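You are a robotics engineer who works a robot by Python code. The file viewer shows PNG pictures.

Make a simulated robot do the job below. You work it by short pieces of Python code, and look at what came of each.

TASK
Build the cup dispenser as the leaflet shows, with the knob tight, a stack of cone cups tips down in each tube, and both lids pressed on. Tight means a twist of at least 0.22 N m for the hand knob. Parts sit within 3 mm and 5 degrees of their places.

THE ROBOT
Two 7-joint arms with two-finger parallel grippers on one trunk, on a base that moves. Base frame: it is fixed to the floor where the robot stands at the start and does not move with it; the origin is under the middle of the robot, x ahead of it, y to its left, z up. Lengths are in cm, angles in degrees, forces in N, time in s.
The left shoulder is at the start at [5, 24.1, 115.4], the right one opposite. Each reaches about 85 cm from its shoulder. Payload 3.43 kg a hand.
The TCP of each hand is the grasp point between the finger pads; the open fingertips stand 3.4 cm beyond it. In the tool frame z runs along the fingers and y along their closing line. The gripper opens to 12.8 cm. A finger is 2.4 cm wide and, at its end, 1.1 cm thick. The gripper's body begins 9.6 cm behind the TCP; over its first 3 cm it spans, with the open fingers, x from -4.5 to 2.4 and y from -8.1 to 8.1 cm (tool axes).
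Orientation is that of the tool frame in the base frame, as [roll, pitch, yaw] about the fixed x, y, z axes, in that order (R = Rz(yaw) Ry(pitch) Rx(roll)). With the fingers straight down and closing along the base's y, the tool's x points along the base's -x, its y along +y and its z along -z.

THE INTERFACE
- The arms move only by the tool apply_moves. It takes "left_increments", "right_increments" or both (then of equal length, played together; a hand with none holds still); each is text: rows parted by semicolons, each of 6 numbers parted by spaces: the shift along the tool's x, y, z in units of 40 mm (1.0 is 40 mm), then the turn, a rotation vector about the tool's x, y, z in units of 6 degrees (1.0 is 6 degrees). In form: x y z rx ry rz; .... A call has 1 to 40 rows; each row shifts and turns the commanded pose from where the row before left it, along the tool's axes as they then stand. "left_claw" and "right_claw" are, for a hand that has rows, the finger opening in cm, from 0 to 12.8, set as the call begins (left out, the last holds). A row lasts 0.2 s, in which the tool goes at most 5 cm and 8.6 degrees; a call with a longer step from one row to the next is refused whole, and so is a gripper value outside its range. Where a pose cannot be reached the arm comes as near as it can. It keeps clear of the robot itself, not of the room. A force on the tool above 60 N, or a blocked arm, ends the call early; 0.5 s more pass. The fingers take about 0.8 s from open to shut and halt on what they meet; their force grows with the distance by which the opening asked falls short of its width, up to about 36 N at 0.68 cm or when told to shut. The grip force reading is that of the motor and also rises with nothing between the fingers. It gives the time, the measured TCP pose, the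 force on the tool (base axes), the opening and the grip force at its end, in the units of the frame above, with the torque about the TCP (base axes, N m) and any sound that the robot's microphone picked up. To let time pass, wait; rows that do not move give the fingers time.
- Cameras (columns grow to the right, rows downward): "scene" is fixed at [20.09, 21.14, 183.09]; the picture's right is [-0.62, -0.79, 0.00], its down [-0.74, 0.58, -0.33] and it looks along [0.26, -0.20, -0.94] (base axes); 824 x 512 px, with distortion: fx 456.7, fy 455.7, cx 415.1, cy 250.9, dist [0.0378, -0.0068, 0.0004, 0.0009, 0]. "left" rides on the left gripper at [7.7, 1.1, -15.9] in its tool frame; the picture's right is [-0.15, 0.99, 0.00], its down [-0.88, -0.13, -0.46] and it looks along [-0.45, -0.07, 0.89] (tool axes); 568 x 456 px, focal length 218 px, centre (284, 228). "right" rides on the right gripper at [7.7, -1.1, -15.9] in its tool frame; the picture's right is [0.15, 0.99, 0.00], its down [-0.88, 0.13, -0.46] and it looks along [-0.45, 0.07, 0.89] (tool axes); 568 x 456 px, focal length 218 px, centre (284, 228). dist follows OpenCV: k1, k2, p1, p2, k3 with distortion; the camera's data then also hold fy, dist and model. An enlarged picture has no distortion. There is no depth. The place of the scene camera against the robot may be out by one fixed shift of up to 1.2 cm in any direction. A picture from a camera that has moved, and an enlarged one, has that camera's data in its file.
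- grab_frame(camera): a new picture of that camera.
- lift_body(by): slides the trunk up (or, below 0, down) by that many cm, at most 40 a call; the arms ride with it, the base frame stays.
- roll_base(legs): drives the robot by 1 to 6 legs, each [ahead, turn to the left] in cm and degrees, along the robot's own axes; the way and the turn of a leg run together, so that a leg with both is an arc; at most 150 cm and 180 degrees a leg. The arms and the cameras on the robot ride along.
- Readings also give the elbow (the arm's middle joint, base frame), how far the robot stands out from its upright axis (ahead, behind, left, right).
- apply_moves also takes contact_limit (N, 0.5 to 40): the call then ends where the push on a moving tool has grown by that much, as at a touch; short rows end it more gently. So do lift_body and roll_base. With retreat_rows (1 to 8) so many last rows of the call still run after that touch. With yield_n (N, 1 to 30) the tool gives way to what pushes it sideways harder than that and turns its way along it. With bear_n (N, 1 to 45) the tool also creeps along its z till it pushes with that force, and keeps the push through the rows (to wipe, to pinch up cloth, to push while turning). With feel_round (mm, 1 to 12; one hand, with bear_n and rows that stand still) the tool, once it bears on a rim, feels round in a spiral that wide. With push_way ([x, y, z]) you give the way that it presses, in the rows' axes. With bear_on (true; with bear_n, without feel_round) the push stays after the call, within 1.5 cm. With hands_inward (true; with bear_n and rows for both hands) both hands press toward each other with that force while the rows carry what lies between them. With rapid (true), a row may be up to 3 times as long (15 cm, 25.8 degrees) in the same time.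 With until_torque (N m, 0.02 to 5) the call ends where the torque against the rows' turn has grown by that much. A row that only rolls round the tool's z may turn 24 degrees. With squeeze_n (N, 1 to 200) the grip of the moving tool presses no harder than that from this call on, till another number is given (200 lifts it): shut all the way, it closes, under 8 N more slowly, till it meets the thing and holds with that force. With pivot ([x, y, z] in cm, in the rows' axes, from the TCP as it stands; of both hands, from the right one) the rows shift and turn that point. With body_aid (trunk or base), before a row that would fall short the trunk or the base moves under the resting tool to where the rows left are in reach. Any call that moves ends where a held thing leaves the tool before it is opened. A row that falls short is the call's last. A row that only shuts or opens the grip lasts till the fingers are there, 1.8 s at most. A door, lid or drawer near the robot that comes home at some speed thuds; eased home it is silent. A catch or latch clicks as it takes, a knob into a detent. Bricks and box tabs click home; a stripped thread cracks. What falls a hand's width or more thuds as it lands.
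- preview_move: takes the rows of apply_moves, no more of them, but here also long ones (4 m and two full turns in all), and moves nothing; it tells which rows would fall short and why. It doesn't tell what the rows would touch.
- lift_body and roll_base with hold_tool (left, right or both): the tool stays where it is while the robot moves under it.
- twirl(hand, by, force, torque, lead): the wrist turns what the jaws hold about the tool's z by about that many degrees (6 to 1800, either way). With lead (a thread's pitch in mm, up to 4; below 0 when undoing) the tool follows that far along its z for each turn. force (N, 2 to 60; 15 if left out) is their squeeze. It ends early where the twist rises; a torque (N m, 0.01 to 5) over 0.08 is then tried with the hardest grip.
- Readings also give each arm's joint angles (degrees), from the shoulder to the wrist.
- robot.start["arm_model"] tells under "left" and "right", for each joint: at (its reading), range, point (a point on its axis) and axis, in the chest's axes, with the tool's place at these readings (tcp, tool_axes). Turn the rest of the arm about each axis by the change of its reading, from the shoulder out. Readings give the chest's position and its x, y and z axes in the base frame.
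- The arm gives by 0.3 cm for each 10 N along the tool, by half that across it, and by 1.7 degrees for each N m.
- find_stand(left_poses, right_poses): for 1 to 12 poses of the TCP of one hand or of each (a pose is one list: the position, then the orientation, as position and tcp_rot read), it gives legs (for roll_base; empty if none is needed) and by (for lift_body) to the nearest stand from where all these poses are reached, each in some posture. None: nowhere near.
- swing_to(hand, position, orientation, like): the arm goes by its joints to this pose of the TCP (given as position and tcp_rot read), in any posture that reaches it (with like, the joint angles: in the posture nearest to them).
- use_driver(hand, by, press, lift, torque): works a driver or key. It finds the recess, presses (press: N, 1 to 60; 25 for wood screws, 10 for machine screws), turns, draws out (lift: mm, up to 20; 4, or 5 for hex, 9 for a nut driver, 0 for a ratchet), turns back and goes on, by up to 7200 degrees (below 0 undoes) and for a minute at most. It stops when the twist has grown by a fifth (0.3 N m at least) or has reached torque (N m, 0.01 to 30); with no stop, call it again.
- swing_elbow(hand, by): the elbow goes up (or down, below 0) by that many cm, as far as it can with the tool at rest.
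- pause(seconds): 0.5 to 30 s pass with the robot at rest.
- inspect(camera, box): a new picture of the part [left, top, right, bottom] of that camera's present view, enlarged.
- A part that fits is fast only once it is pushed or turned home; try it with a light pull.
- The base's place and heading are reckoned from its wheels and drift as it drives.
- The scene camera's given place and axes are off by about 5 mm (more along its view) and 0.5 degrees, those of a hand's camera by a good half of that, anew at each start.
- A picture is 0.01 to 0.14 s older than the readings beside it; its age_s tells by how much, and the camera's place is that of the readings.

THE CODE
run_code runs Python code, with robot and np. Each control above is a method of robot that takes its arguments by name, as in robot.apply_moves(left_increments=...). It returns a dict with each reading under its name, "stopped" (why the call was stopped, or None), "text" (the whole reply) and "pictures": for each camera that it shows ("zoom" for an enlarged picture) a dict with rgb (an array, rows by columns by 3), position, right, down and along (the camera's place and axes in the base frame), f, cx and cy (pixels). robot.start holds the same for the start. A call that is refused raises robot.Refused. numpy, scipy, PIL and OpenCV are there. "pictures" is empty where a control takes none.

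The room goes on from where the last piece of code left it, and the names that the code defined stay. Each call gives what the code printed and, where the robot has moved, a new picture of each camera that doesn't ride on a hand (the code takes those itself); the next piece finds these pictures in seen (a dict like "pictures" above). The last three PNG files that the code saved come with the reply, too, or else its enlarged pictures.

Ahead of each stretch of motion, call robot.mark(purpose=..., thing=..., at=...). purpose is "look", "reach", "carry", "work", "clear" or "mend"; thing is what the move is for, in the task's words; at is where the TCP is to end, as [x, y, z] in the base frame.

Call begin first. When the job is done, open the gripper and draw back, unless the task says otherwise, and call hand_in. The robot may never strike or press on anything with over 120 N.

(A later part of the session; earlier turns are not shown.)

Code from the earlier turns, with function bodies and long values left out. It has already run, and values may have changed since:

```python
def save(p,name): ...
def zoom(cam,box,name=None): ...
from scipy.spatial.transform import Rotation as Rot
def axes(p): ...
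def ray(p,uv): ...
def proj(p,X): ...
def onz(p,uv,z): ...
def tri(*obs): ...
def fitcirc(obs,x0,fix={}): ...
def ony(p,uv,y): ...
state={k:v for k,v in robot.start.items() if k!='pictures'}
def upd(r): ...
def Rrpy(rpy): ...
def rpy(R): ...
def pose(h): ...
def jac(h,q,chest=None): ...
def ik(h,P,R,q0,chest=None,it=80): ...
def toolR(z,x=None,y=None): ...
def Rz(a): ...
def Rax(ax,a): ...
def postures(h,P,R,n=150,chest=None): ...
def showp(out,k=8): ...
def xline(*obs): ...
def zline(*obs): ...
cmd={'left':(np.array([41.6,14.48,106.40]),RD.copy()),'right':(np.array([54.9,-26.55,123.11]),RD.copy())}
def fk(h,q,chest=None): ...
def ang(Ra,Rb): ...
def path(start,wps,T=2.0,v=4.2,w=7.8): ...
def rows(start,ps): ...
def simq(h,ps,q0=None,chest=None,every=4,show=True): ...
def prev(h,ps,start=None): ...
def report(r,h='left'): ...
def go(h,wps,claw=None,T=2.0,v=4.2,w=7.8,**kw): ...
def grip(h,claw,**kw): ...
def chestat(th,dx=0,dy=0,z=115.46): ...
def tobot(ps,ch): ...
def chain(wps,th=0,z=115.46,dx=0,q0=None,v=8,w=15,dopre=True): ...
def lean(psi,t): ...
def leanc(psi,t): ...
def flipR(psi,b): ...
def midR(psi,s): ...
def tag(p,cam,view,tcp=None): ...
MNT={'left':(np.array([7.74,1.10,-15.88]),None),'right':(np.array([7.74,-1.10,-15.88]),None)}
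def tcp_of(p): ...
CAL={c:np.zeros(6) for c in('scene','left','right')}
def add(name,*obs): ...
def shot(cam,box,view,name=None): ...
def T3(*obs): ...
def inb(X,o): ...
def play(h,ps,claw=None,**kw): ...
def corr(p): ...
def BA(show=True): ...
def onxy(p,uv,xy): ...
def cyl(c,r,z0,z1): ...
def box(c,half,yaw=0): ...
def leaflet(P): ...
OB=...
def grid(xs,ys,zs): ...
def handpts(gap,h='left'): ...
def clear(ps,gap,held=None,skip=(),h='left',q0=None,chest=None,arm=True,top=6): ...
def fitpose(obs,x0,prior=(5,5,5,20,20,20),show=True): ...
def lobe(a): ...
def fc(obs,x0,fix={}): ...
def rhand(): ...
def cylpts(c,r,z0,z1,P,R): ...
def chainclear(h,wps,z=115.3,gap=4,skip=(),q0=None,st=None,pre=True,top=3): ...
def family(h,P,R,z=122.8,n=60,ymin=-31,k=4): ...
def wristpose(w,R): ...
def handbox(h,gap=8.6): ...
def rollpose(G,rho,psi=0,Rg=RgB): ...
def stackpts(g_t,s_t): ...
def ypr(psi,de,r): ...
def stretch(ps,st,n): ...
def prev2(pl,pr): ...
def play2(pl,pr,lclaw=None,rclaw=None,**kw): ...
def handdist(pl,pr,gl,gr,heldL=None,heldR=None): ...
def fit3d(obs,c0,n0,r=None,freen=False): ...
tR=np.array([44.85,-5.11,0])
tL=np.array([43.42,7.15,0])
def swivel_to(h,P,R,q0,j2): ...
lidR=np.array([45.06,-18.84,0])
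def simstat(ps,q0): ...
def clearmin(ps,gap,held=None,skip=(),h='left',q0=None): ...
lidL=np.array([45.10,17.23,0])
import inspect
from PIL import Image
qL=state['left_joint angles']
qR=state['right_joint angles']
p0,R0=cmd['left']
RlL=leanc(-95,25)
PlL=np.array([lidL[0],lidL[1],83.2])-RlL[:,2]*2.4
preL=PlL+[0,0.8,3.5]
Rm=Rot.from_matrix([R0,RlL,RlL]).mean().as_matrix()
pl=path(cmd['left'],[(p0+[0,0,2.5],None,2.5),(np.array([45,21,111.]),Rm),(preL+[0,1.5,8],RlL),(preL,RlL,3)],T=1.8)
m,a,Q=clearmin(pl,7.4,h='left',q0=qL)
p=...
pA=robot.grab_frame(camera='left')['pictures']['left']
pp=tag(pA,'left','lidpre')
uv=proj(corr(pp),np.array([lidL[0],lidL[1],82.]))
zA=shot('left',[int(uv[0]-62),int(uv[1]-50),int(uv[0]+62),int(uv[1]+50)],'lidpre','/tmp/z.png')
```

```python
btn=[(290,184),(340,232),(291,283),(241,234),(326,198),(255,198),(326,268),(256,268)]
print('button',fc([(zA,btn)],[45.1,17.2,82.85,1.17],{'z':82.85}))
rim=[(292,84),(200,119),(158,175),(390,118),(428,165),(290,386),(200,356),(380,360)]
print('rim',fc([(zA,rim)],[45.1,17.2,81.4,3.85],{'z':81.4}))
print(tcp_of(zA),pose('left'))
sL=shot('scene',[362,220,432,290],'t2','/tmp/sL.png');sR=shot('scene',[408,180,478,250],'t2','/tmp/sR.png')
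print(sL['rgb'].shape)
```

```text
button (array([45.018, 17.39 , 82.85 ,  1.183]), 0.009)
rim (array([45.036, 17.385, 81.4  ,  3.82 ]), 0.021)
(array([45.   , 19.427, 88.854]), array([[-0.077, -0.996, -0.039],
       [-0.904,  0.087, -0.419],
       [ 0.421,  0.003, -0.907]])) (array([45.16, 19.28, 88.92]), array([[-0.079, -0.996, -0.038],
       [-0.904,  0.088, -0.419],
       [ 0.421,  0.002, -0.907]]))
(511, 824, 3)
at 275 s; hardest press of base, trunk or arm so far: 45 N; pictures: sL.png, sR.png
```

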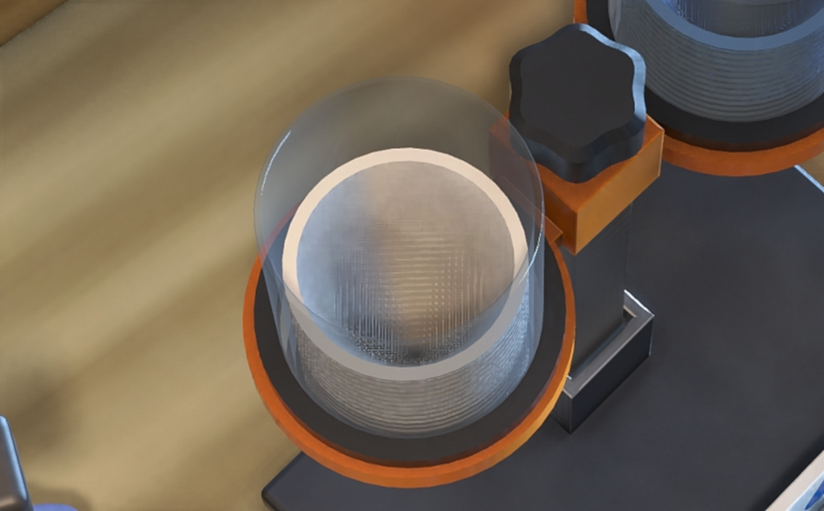

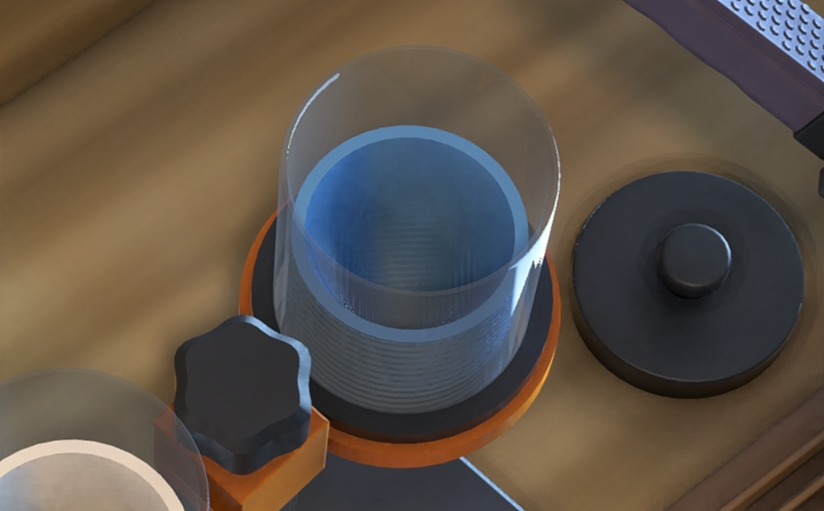

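```python
rimL=[(400,76),(330,94),(277,140),(254,205),(470,94),(522,140),(544,205),(290,292),(340,326),(400,339),(470,318)]
print('L',fc([(sL,rimL)],[43.4,7.1,107.5,3.5],{'z':107.5}),fc([(sL,rimL)],[43.4,7.1,107.5,3.5],{'r':3.5}))
rimR=[(425,46),(360,59),(305,103),(283,165),(490,62),(540,105),(561,170),(545,231),(490,282),(425,296),(360,283),(305,236)]
print('R',fc([(sR,rimR)],[44.9,-5.1,107.5,3.5],{'z':107.5}),fc([(sR,rimR)],[44.9,-5.1,107.5,3.5],{'r':3.5}))
print(MNT)
# fingertips in the picture
P,R=pose('left')
for nm,(P_,R_) in dict(read=pose('left'),pic=tcp_of(zA)).items():
    print(nm,[np.round(proj(corr(zA),P_+R_@np.array(v)),0) for v in [(1.2,-2.5,3.4),(1.2,2.5,3.4),(-1.2,-2.5,3.4),(-1.2,2.5,3.4)]])
print(zA['position'],pA['position'], pA.get('age_s'))
```

```text
L (array([ 43.527,   7.083, 107.5  ,   3.389]), 0.054) (array([ 44.288,   6.62 , 105.052,   3.5  ]), 0.055)
R (array([ 44.967,  -5.22 , 107.5  ,   3.456]), 0.021) (array([ 45.28 ,  -5.554, 106.552,   3.5  ]), 0.021)
{'left': (array([  7.74,   1.1 , -15.88]), array([[-0.147,  0.989, -0.   ],
       [-0.88 , -0.131, -0.456],
       [-0.451, -0.067,  0.89 ]])), 'right': (array([  7.74,  -1.1 , -15.88]), array([[ 0.147,  0.989,  0.   ],
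       [-0.88 ,  0.131, -0.456],
       [-0.451,  0.067,  0.89 ]]))}
read [array([157., 209.]), array([399., 174.]), array([180., 313.]), array([411., 282.])]
pic [array([166., 214.]), array([409., 180.]), array([189., 318.]), array([419., 287.])]
[ 43.93  19.18 106.52] [ 43.93  19.18 106.52] 0.023
at 275 s; hardest press of base, trunk or arm so far: 45 N; pictures: none, as the robot has not moved
```

```python
PlL=PlL+[0.06,-0.12,0]
robot.mark(purpose='reach',thing='left lid',at=[round(float(x),1) for x in PlL])
r=go('left',[(PlL,RlL,2.0)],4.0,T=1.0,contact_limit=4)
if not r['stopped']:
    r=grip('left',0.0,squeeze_n=200)
zB=shot('left',[222,140,346,240],'lidgrip','/tmp/z.png')
print(tcp_of(zB)[0])
sB=shot('scene',[320,270,400,345],'lidgrip','/tmp/sB.png')
```

```text
t 277.2 stopped: None | pos [44.98 18.19 85.34] dev [-0.268  0.07  -0.035] 0.22 deg F [0.5, -0.8, 1.2] T [0.0, 0.0, -0.01] gap 4.0 grip 0.2
  q [75.3, 51.5, -98.3, 95.3, -79.0, 56.6, -58.8] elbow [25.24, 47.09, 116.95] chest [-0.0, 0.06, 122.37]
   left joints allow a turn about the tool's z of : [110.0, -250.0]
   hardest press of base, trunk or arm so far : 45 N
   stops so far : 1
t 278.2 stopped: None | pos [44.98 18.18 85.36] dev [-0.268  0.06  -0.015] 0.22 deg F [0.5, 0.1, 0.5] T [-0.03, 0.03, -0.02] gap 2.22 grip 35.7
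  q [75.4, 51.5, -98.3, 95.3, -78.9, 56.6, -58.8] elbow [25.24, 47.09, 116.95] chest [-0.0, 0.06, 122.37]
   left_mean force : [0.2, -0.11, 0.44]
   right_mean force : [-0.2, 0.03, 0.15]
   left joints allow a turn about the tool's z of : [110.0, -250.0]
   hardest press of base, trunk or arm so far : 45 N
   stops so far : 1
[45.008 18.173 85.683]
at 278 s; hardest press of base, trunk or arm so far: 45 N; pictures: scene, z.png, sB.png
```

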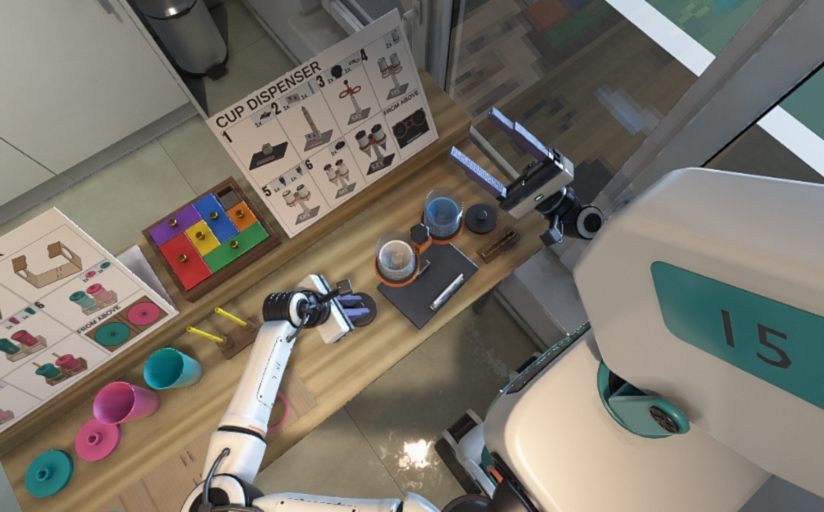

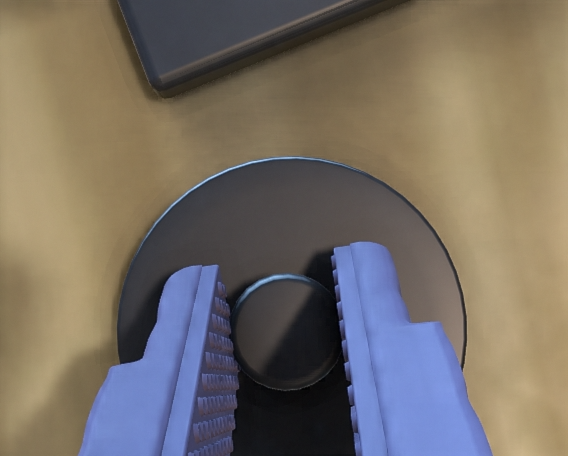

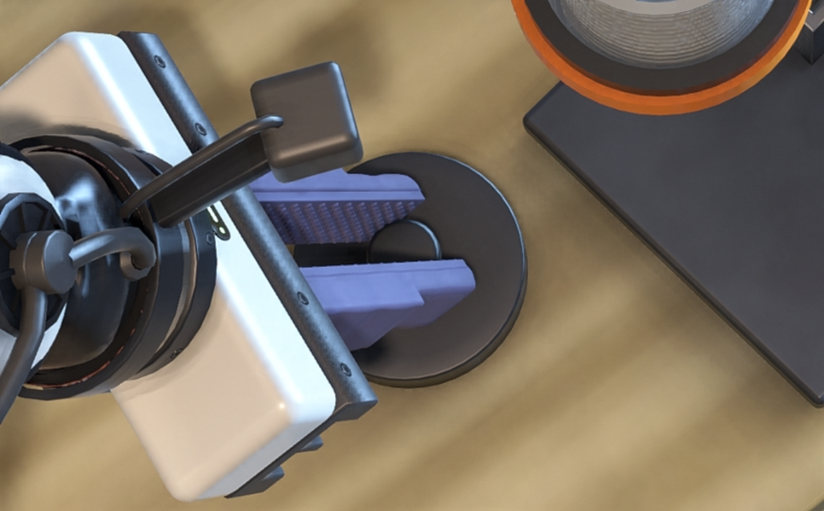

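```python
btn=[(288,274),(288,390),(250,287),(325,286),(255,378),(322,378)]
print('button',fc([(zB,btn)],[45.1,17.2,82.85,1.17],{'z':82.85}))
rim=[(288,157),(200,181),(140,241),(118,320),(380,181),(440,240),(466,320)]
cB=fc([(zB,rim)],[45.1,17.2,81.4,3.85],{'z':81.4});print('rim',cB, fc([(zB,rim)],[45.1,17.2,81.4,3.85],{'r':3.82}))
rimS=[(412,152),(470,167),(512,208),(526,262),(505,326),(460,366),(400,378)]
print('scene',fc([(sB,rimS)],[45.1,17.2,81.5,3.85],{'z':81.5}))
Pg=cmd['left'][0].copy()
lidc=np.array([45.05,17.3])
heldL=cylpts(lidc,3.85,80.25,81.6,Pg,RlL)
tL=np.array([43.48,7.11,0]);tR=np.array([44.92,-5.17,0])
hov=Pg+np.r_[tL[:2]-lidc+[-0.1,0],28.0]
pc=path(cmd['left'],[(Pg+[0,0.3,3],RlL,3),(Pg+[-0.5,0.8,27.0],RlL),(hov+[0.3,6,1.8],RlL),(hov+[0,0,1.0],RlL,3),(hov,RlL,1)],T=1.6)
print(prev('left',pc))
m,a,Q=clearmin(pc,2.3,held=heldL,skip=('lidL','lidLk',('held','table'),('finger','table')),h='left',q0=state['left_joint angles']);print(m,a)
for p,R in pc: print(np.round(p,1))
print(np.round(Q))
```

```text
button (array([44.913, 17.191, 82.85 ,  1.199]), 0.012)
rim (array([44.966, 17.171, 81.4  ,  3.878]), 0.02) (array([44.95 , 17.184, 81.733,  3.82 ]), 0.019)
scene (array([44.895, 17.22 , 81.5  ,  3.794]), 0.012)
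every row is in reach
rows 13 [(('held', 'tubeL'), (0.9, 12)), (('finger', 'tubeL'), (2.3, 12)), (('held', 'base'), (2.4, 0)), (('held', 'ringL'), (2.7, 4)), (('held', 'knob'), (4.0, 12)), (('finger', 'base'), (4.8, 0))] end q [104.  41. -86. 101. -63.  80. -33.]
0.9 5.1
[45.2 18.2 86.3]
[45.2 18.4 89.1]
[45.2 18.5 93. ]
[45.1 18.6 97.1]
[ 45.   18.7 101.3]
[ 44.9  18.8 105.4]
[ 44.8  18.8 109.5]
[ 44.5  17.6 112.8]
[ 44.   14.5 114.6]
[ 43.8  11.4 114.8]
[ 43.6   8.9 114.4]
[ 43.6   7.9 113.7]
[ 43.6   7.9 113.4]
[[ 76.  52. -98.  96. -79.  57. -58.]
 [ 79.  53. -97.  98. -77.  60. -57.]
 [ 83.  55. -95. 101. -75.  64. -55.]
 [ 87.  56. -93. 102. -73.  69. -53.]
 [ 91.  57. -91. 103. -70.  74. -51.]
 [ 95.  57. -89. 103. -67.  78. -50.]
 [ 99.  56. -87. 101. -64.  83. -48.]
 [103.  54. -85. 100. -62.  86. -45.]
 [105.  49. -85. 100. -61.  85. -40.]
 [105.  45. -85. 101. -61.  84. -37.]
 [105.  42. -85. 101. -62.  82. -34.]
 [105.  41. -86. 101. -63.  80. -33.]
 [104.  41. -86. 101. -63.  80. -33.]]
at 278 s; hardest press of base, trunk or arm so far: 45 N; pictures: scene
```

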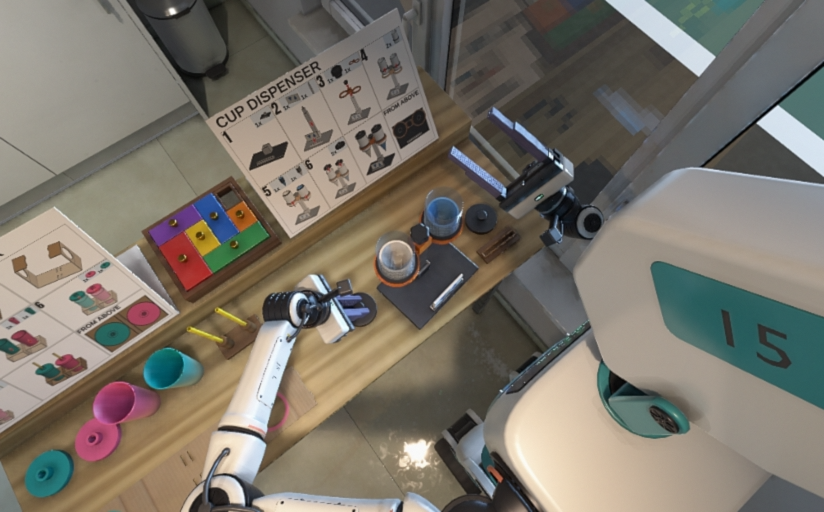

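```python
hov=np.array([43.66,8.04,Pg[2]+28.0])
pc=path(cmd['left'],[(Pg+[0,0.3,3],RlL,3),(Pg+[-0.5,0.8,27.0],RlL),(hov+[0.3,6,1.8],RlL),(hov+[0,0,1.0],RlL,3),(hov,RlL,1)],T=1.6)
t=prev('left',pc);m,a,Q=clearmin(pc,2.3,held=heldL,skip=('lidL','lidLk',('held','table'),('finger','table')),h='left',q0=state['left_joint angles'])
assert 'every row' in t and m>0.7 and a>4
robot.mark(purpose='carry',thing='left lid',at=[round(float(x),1) for x in hov-[0,0,1.8]])
r=play('left',pc)
zC=shot('left',[222,140,346,240],'lidhov','/tmp/z.png')
pC=robot.grab_frame(camera='left')['pictures']['left'];save(pC,'/tmp/l.png')
sC=shot('scene',[362,220,432,290],'t2','/tmp/sC.png')
print(tcp_of(zC)[0])
```

```text
rows 13 [(('held', 'tubeL'), (0.8, 12)), (('finger', 'tubeL'), (2.3, 12)), (('held', 'base'), (2.4, 0)), (('held', 'ringL'), (2.7, 4)), (('held', 'knob'), (4.0, 12)), (('finger', 'base'), (4.8, 0))] end q [104.  41. -86. 101. -63.  80. -33.]
t 281.2 stopped: None | pos [ 43.67   8.01 113.22] dev [ 0.01  -0.03  -0.155] 0.22 deg F [-0.3, -0.5, -0.1] T [-0.02, 0.0, 0.0] gap 2.22 grip 35.8
  q [103.7, 40.8, -85.9, 100.9, -63.4, 80.0, -33.3] elbow [28.92, 42.86, 128.87] chest [0.07, -0.01, 122.64]
   left joints allow a turn about the tool's z of : [140.0, -240.0]
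   hardest press of base, trunk or arm so far : 45 N
   stops so far : 1
[ 43.659   8.199 113.423]
at 281 s; hardest press of base, trunk or arm so far: 45 N; pictures: scene, z.png, l.png, sC.png
```

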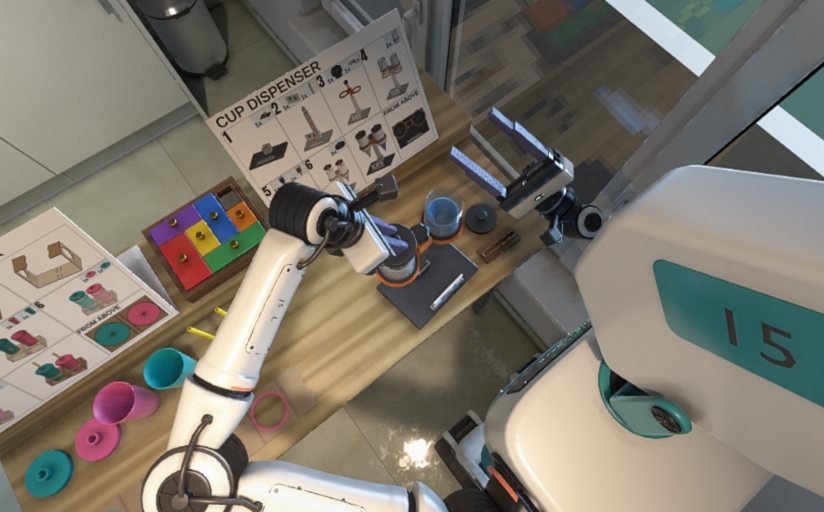

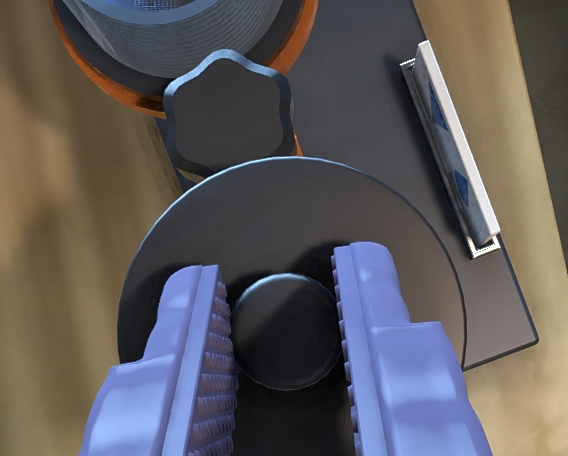

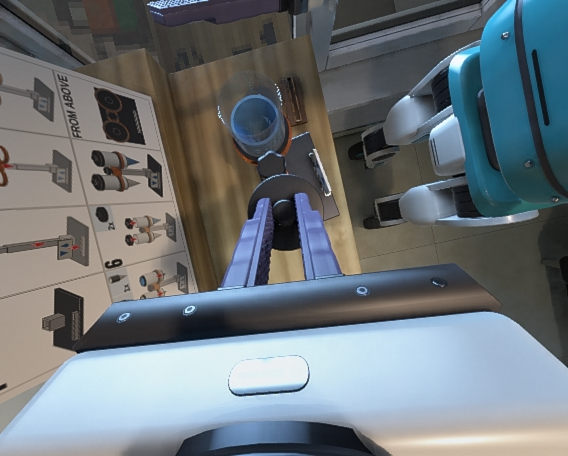

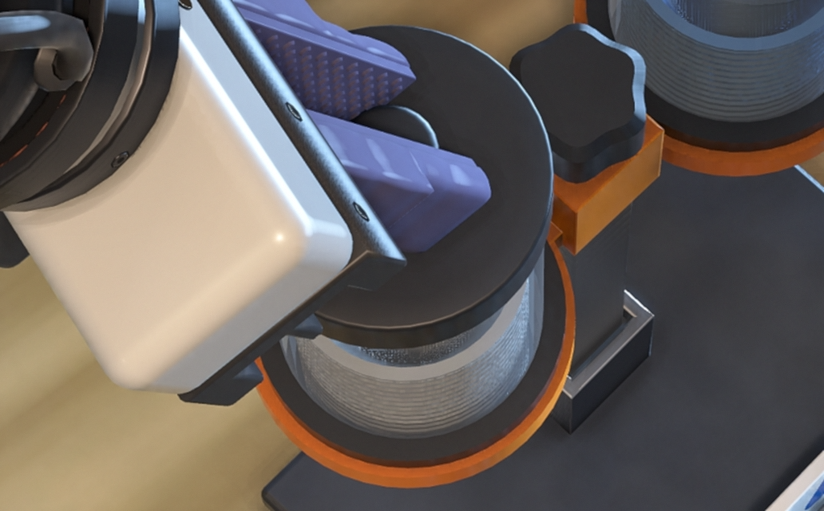

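```python
import cv2
rimC=[(393,25),(450,36),(500,64),(535,107),(553,175),(540,235),(500,288),(450,317),(393,327),(340,320)]
for fx in [{'z':109.5},{'r':3.79}]:print('lid',fc([(sC,rimC)],[43.4,7.1,109.5,3.85],fx))
def ring(p,c,r,z,n=120):
    return proj(corr(p),np.array([[c[0]+r*np.cos(a),c[1]+r*np.sin(a),z] for a in np.linspace(0,2*np.pi,n,endpoint=False)]))
def enh(img,box,k=2,gain=2.5):
    a=img[box[1]:box[3],box[0]:box[2]].astype(float);a=cv2.resize(a,None,fx=k,fy=k,interpolation=cv2.INTER_CUBIC)
    b=cv2.GaussianBlur(a,(0,0),14);return np.clip(b+(a-b)*gain,0,255).astype(np.uint8)
box=[230,50,570,380]
im=enh(sL['rgb'],box,3,3.0).copy()
for u in ring(sL,(43.48,7.11),3.47,107.5,48): cv2.circle(im,(int(round((u[0]-box[0]+.5)*3-.5)),int(round((u[1]-box[1]+.5)*3-.5))),2,(255,0,0),-1)
Image.fromarray(im).save('/tmp/e.png')
# knob centre from the hand camera, with the lid in the same picture
rim=[(288,157),(200,181),(140,241),(118,320),(380,181),(440,240),(466,320)]
print('hand lid',fc([(zC,rim)],[43.4,7.1,109.4,3.85],{'r':3.82}))
kn=[(226,50),(286,77),(292,142),(166,85),(168,152)]
print('hand knob',fc([(zC,kn)],[44.2,1,104.1,1.9],{'z':104.1}))
knS=[(580,24),(644,56),(643,128),(511,68),(512,125)]
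print('scene knob',fc([(sC,knS)],[44.2,1,104.1,1.9],{'z':104.1}))
```

```text
lid (array([ 43.615,   7.123, 109.5  ,   3.781]), 0.013)
lid (array([ 43.668,   7.091, 109.335,   3.79 ]), 0.013)
hand lid (array([ 43.598,   7.211, 109.471,   3.82 ]), 0.019)
hand knob (array([ 44.191,   0.989, 104.1  ,   1.875]), 0.035)
scene knob (array([ 44.187,   0.968, 104.1  ,   1.902]), 0.028)
at 281 s; hardest press of base, trunk or arm so far: 45 N; pictures: e.png
```

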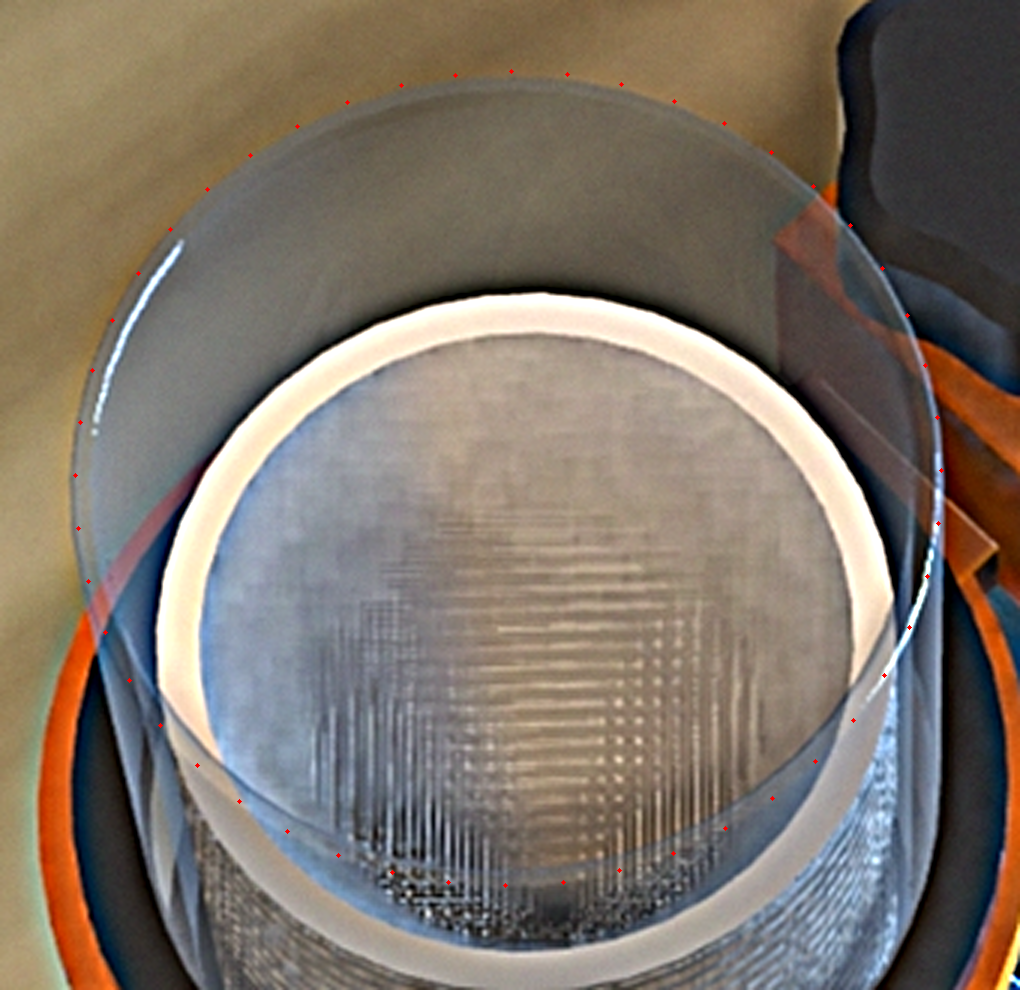

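```python
h0=cmd['left'][0].copy();c0=h0+[-0.15,0,0]
robot.mark(purpose='carry',thing='left lid',at=[round(float(x),1) for x in c0-[0,0,1.8]])
ps=[(c0-[0,0,d],RlL) for d in [0.2,0.45,0.7,0.9,1.1,1.3,1.5,1.7,1.85,2.0,2.15]]
r=play('left',ps,contact_limit=4)
print(r['text'][-600:]);print('drop',h0[2]-cmd['left'][0][2])
zD=shot('left',[222,140,346,240],'lidon','/tmp/z.png')
sD=shot('scene',[362,220,432,290],'t2','/tmp/sC.png')
print(tcp_of(zD)[0])
```

```text
t 283.9 stopped: stopped in row 11 (left hand): the force on the tool changed by as much as was asked; the commanded pose now lies on the row's line, as far along as the tool got | pos [ 43.58   8.04 111.62] dev [0.07  0.    0.395] 0.28 deg F [-0.1, 0.5, 0.1] T [0.07, 0.02, 0.0] gap 2.22 grip 36.7
  q [102.0, 41.4, -86.5, 102.4, -64.9, 78.4, -33.2] elbow [29.24, 42.93, 127.95] chest [0.06, -0.02, 122.63]
   left joints allow a turn about the tool's z of : [140.0, -240.0]
   heard : snap
   hardest press of base, trunk or arm so far : 45 N
   stops so far : 1
   stopped in row 11 (left hand) : the force on the tool changed by as much as was asked; the commanded pose now lies on the row's line, as far along as the tool got
  cmd now [ 43.51    8.04  111.695] fit 0.13
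 -5.0, 132.2, 91.8, -14.8, 39.2]
right_elbow: [0.86, -27.08, 92.18]
left joints allow a turn about the tool's z of: [140.0, -240.0]
trunk travel left (down, up): [-39.8, 0.3]
robot x, y, heading: [-0.08, 0.22, -0.0]
stands out: [50.8, 28.0, 49.3, 32.0]
chest position: [0.06, -0.02, 122.63]
chest axes: [[1.0, 0.0, 0.0001], [0.0, 1.0, 0.0], [-0.0001, 0.0, 1.0]]
heard: snap
hardest press of base, trunk or arm so far: 45 N
stops so far: 1
stopped in row 11 (left hand): the force on the tool changed by as much as was asked; the commanded pose now lies on the row's line, as far along as the tool got
drop 1.6800000000000068
[ 43.509   8.124 111.704]
at 284 s; hardest press of base, trunk or arm so far: 45 N; pictures: scene, z.png, sC.png
```

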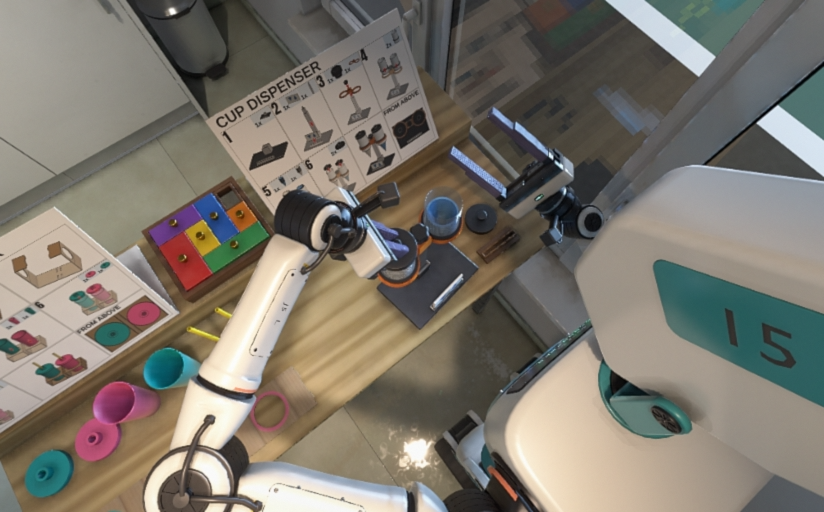

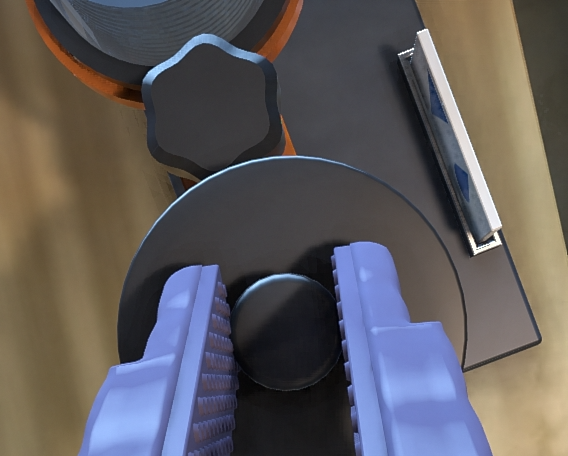

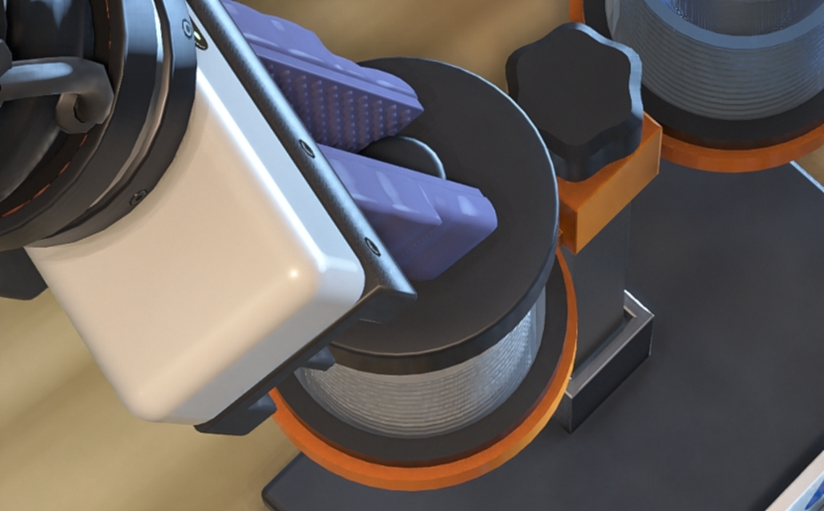

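```python
cS=cmd['left'][0].copy()
robot.mark(purpose='work',thing='left lid',at=[round(float(x),1) for x in cS-[0,0,0.2]])
r=play('left',[(cS-[0,0,d],RlL) for d in [0.2,0.35,0.5,0.6,0.6,0.6]],contact_limit=18)
sE=shot('scene',[362,220,432,290],'t2','/tmp/sC.png')
zE=shot('left',[222,140,346,240],'lidon','/tmp/z.png')
print(tcp_of(zE)[0])
```

```text
t 285.3 stopped: None | pos [ 43.42   8.1  111.6 ] dev [-0.09   0.06   0.505] 0.28 deg F [-1.8, 1.9, 11.3] T [0.03, 0.16, -0.07] gap 2.22 grip 36.4
  q [101.7, 41.9, -86.4, 102.7, -65.1, 78.0, -33.4] elbow [28.74, 43.14, 128.06] chest [0.03, 0.01, 122.76]
   left_mean force : [-0.69, 1.87, 10.47]
   right_mean force : [0.0, 0.31, -0.09]
   left joints allow a turn about the tool's z of : [140.0, -240.0]
   hardest press of base, trunk or arm so far : 45 N
   stops so far : 1
[ 43.453   8.266 111.746]
at 285 s; hardest press of base, trunk or arm so far: 45 N; pictures: scene, sC.png, z.png
```

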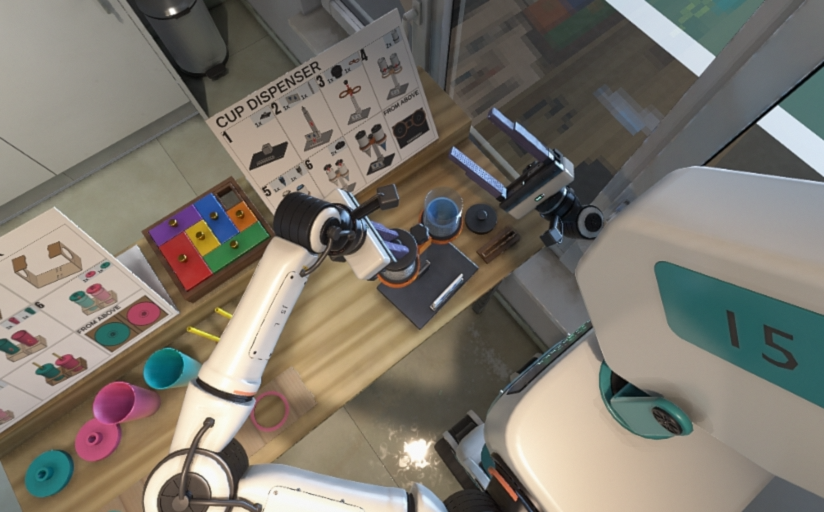

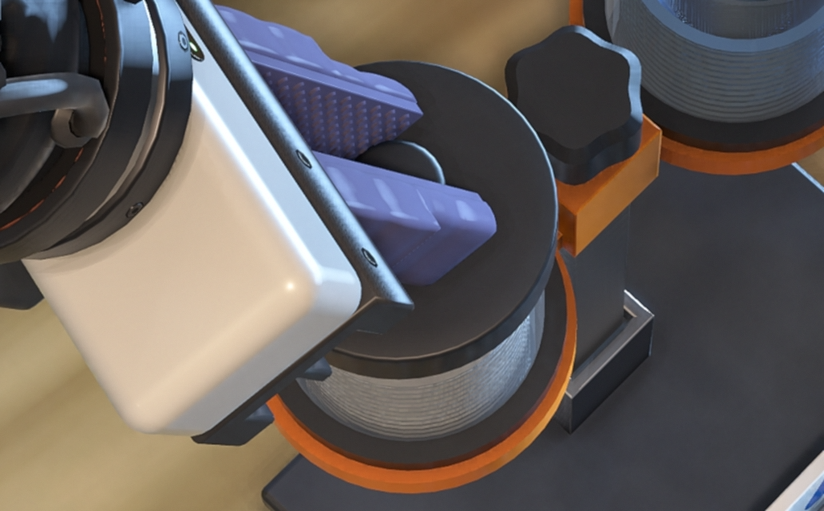

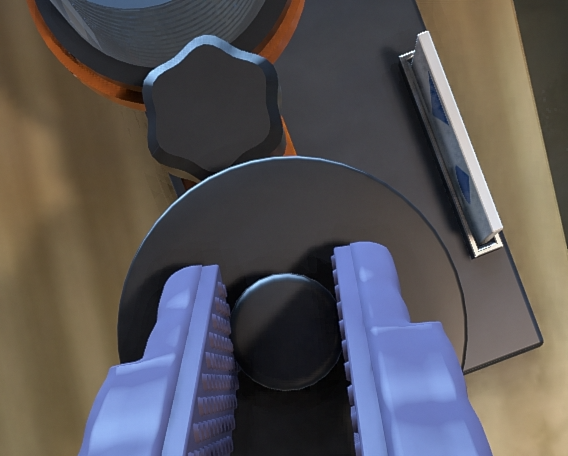

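```python
robot.mark(purpose='work',thing='left lid',at=[round(float(x),1) for x in cS+[0,0,0.2]])
r=play('left',[(cS+[0,0,d],RlL) for d in [-0.2,0.1,0.22,0.22,0.22,0.22]])
sF=shot('scene',[362,220,432,290],'t2','/tmp/sC.png')
Image.fromarray(np.hstack([sD['rgb'][:,250:670],sF['rgb'][:,250:670]])).save('/tmp/e.png')
```

```text
t 286.6 stopped: None | pos [ 43.52   8.08 111.93] dev [0.01  0.04  0.015] 0.14 deg F [-0.9, -0.3, -1.8] T [-0.01, -0.02, 0.03] gap 2.22 grip 35.7
  q [102.1, 41.4, -86.2, 102.3, -64.9, 78.6, -33.2] elbow [28.9, 43.14, 127.92] chest [-0.02, -0.05, 122.73]
   left_mean force : [-0.06, 0.04, -1.34]
   right_mean force : [-0.07, 0.3, 0.07]
   left joints allow a turn about the tool's z of : [140.0, -240.0]
   hardest press of base, trunk or arm so far : 45 N
   stops so far : 1
at 287 s; hardest press of base, trunk or arm so far: 45 N; pictures: scene, sC.png, e.png
```

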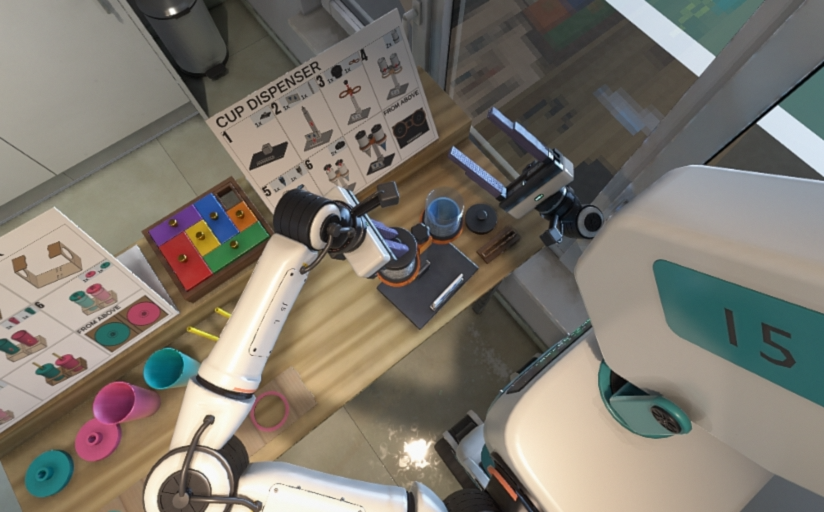

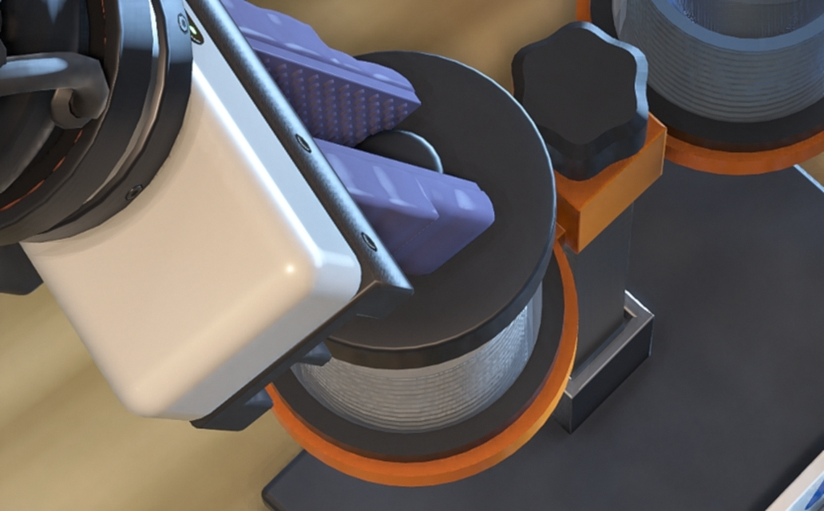

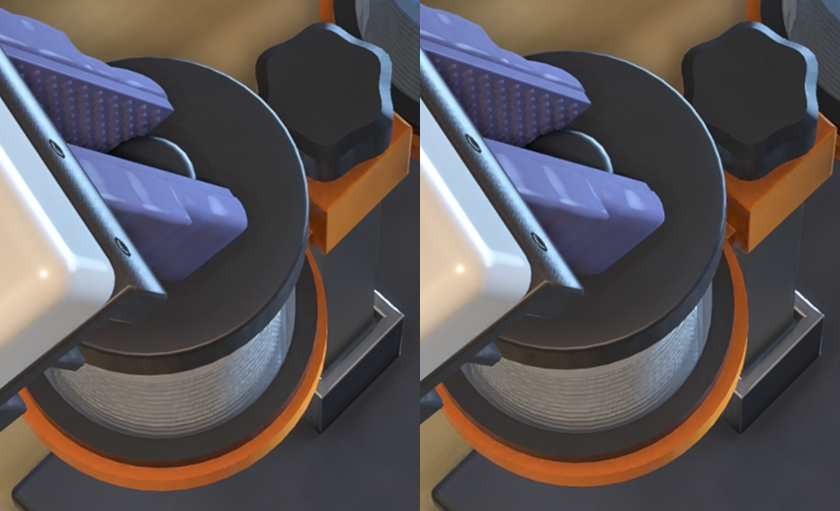

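```python
cD=cS-[0,0,0.2]
endL=np.array([41.5,21.0,120.0])
pr_=path((cD,RlL),[(cD-RlL[:,2]*3.5,RlL,2.5),(endL,RlL)],T=1.6)
t=prev('left',pr_,start=(cD,RlL));print(t)
m,a,Q=clearmin(pr_,5,h='left',q0=state['left_joint angles'],skip=('lidL','lidLk'))
assert 'every row' in t and a>4
robot.mark(purpose='work',thing='left lid',at=[round(float(x),1) for x in cD])
r=play('left',[(cS,RlL),(cD,RlL)])
robot.mark(purpose='clear',thing='left lid',at=endL.tolist())
r=grip('left',4.2)
r=play('left',pr_,6.0)
sG=shot('scene',[362,220,432,290],'t2','/tmp/sC.png')
pG=robot.grab_frame(camera='left')['pictures']['left'];save(pG,'/tmp/l.png')
sR=shot('scene',[408,180,478,250],'t2','/tmp/sR.png')
```

```text
every row is in reach
rows 7 [(('finger', 'tubeL'), (1.0, 0)), (('finger', 'knob'), (5.9, 0)), (('finger', 'tubeR'), (7.6, 0)), (('finger', 'post'), (7.7, 0)), (('finger', 'ringL'), (8.7, 0)), (('finger', 'ringR'), (11.6, 0))] end q [109.  58. -81. 100. -56.  96. -44.]
t 287.4 stopped: None | pos [ 43.59   8.13 111.73] dev [0.08  0.09  0.235] 0.14 deg F [0.1, 0.5, 3.2] T [0.02, 0.03, 0.0] gap 2.22 grip 36.3
  q [101.8, 41.6, -86.3, 102.6, -65.2, 78.3, -33.2] elbow [28.78, 43.15, 127.75] chest [-0.06, -0.04, 122.74]
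   left joints allow a turn about the tool's z of : [140.0, -240.0]
   hardest press of base, trunk or arm so far : 45 N
   stops so far : 1
t 288.2 stopped: None | pos [ 43.59   8.1  111.44] dev [ 0.08   0.06  -0.055] 0.14 deg F [-0.6, -0.1, -0.2] T [-0.02, 0.0, 0.0] gap 4.24 grip 0.1
  q [101.6, 41.7, -86.4, 102.7, -65.4, 78.1, -33.2] elbow [28.78, 43.06, 127.87] chest [-0.04, -0.05, 122.72]
   left_mean force : [-0.24, 0.42, 1.78]
   right_mean force : [-0.02, -0.25, 0.1]
   left joints allow a turn about the tool's z of : [140.0, -240.0]
   hardest press of base, trunk or arm so far : 45 N
   stops so far : 1
t 290.1 stopped: None | pos [ 41.48  20.92 119.98] dev [-0.02 -0.08 -0.02] 0.10 deg F [-0.3, 0.5, -0.1] T [-0.05, -0.03, -0.01] gap 6.01 grip 0.1
  q [109.0, 57.9, -80.1, 100.0, -55.9, 96.0, -44.0] elbow [21.84, 49.06, 128.84] chest [-0.03, -0.05, 122.77]
   left joints allow a turn about the tool's z of : [130.0, -240.0]
   hardest press of base, trunk or arm so far : 45 N
   stops so far : 1
at 290 s; hardest press of base, trunk or arm so far: 45 N; pictures: scene, sC.png, l.png, sR.png
```

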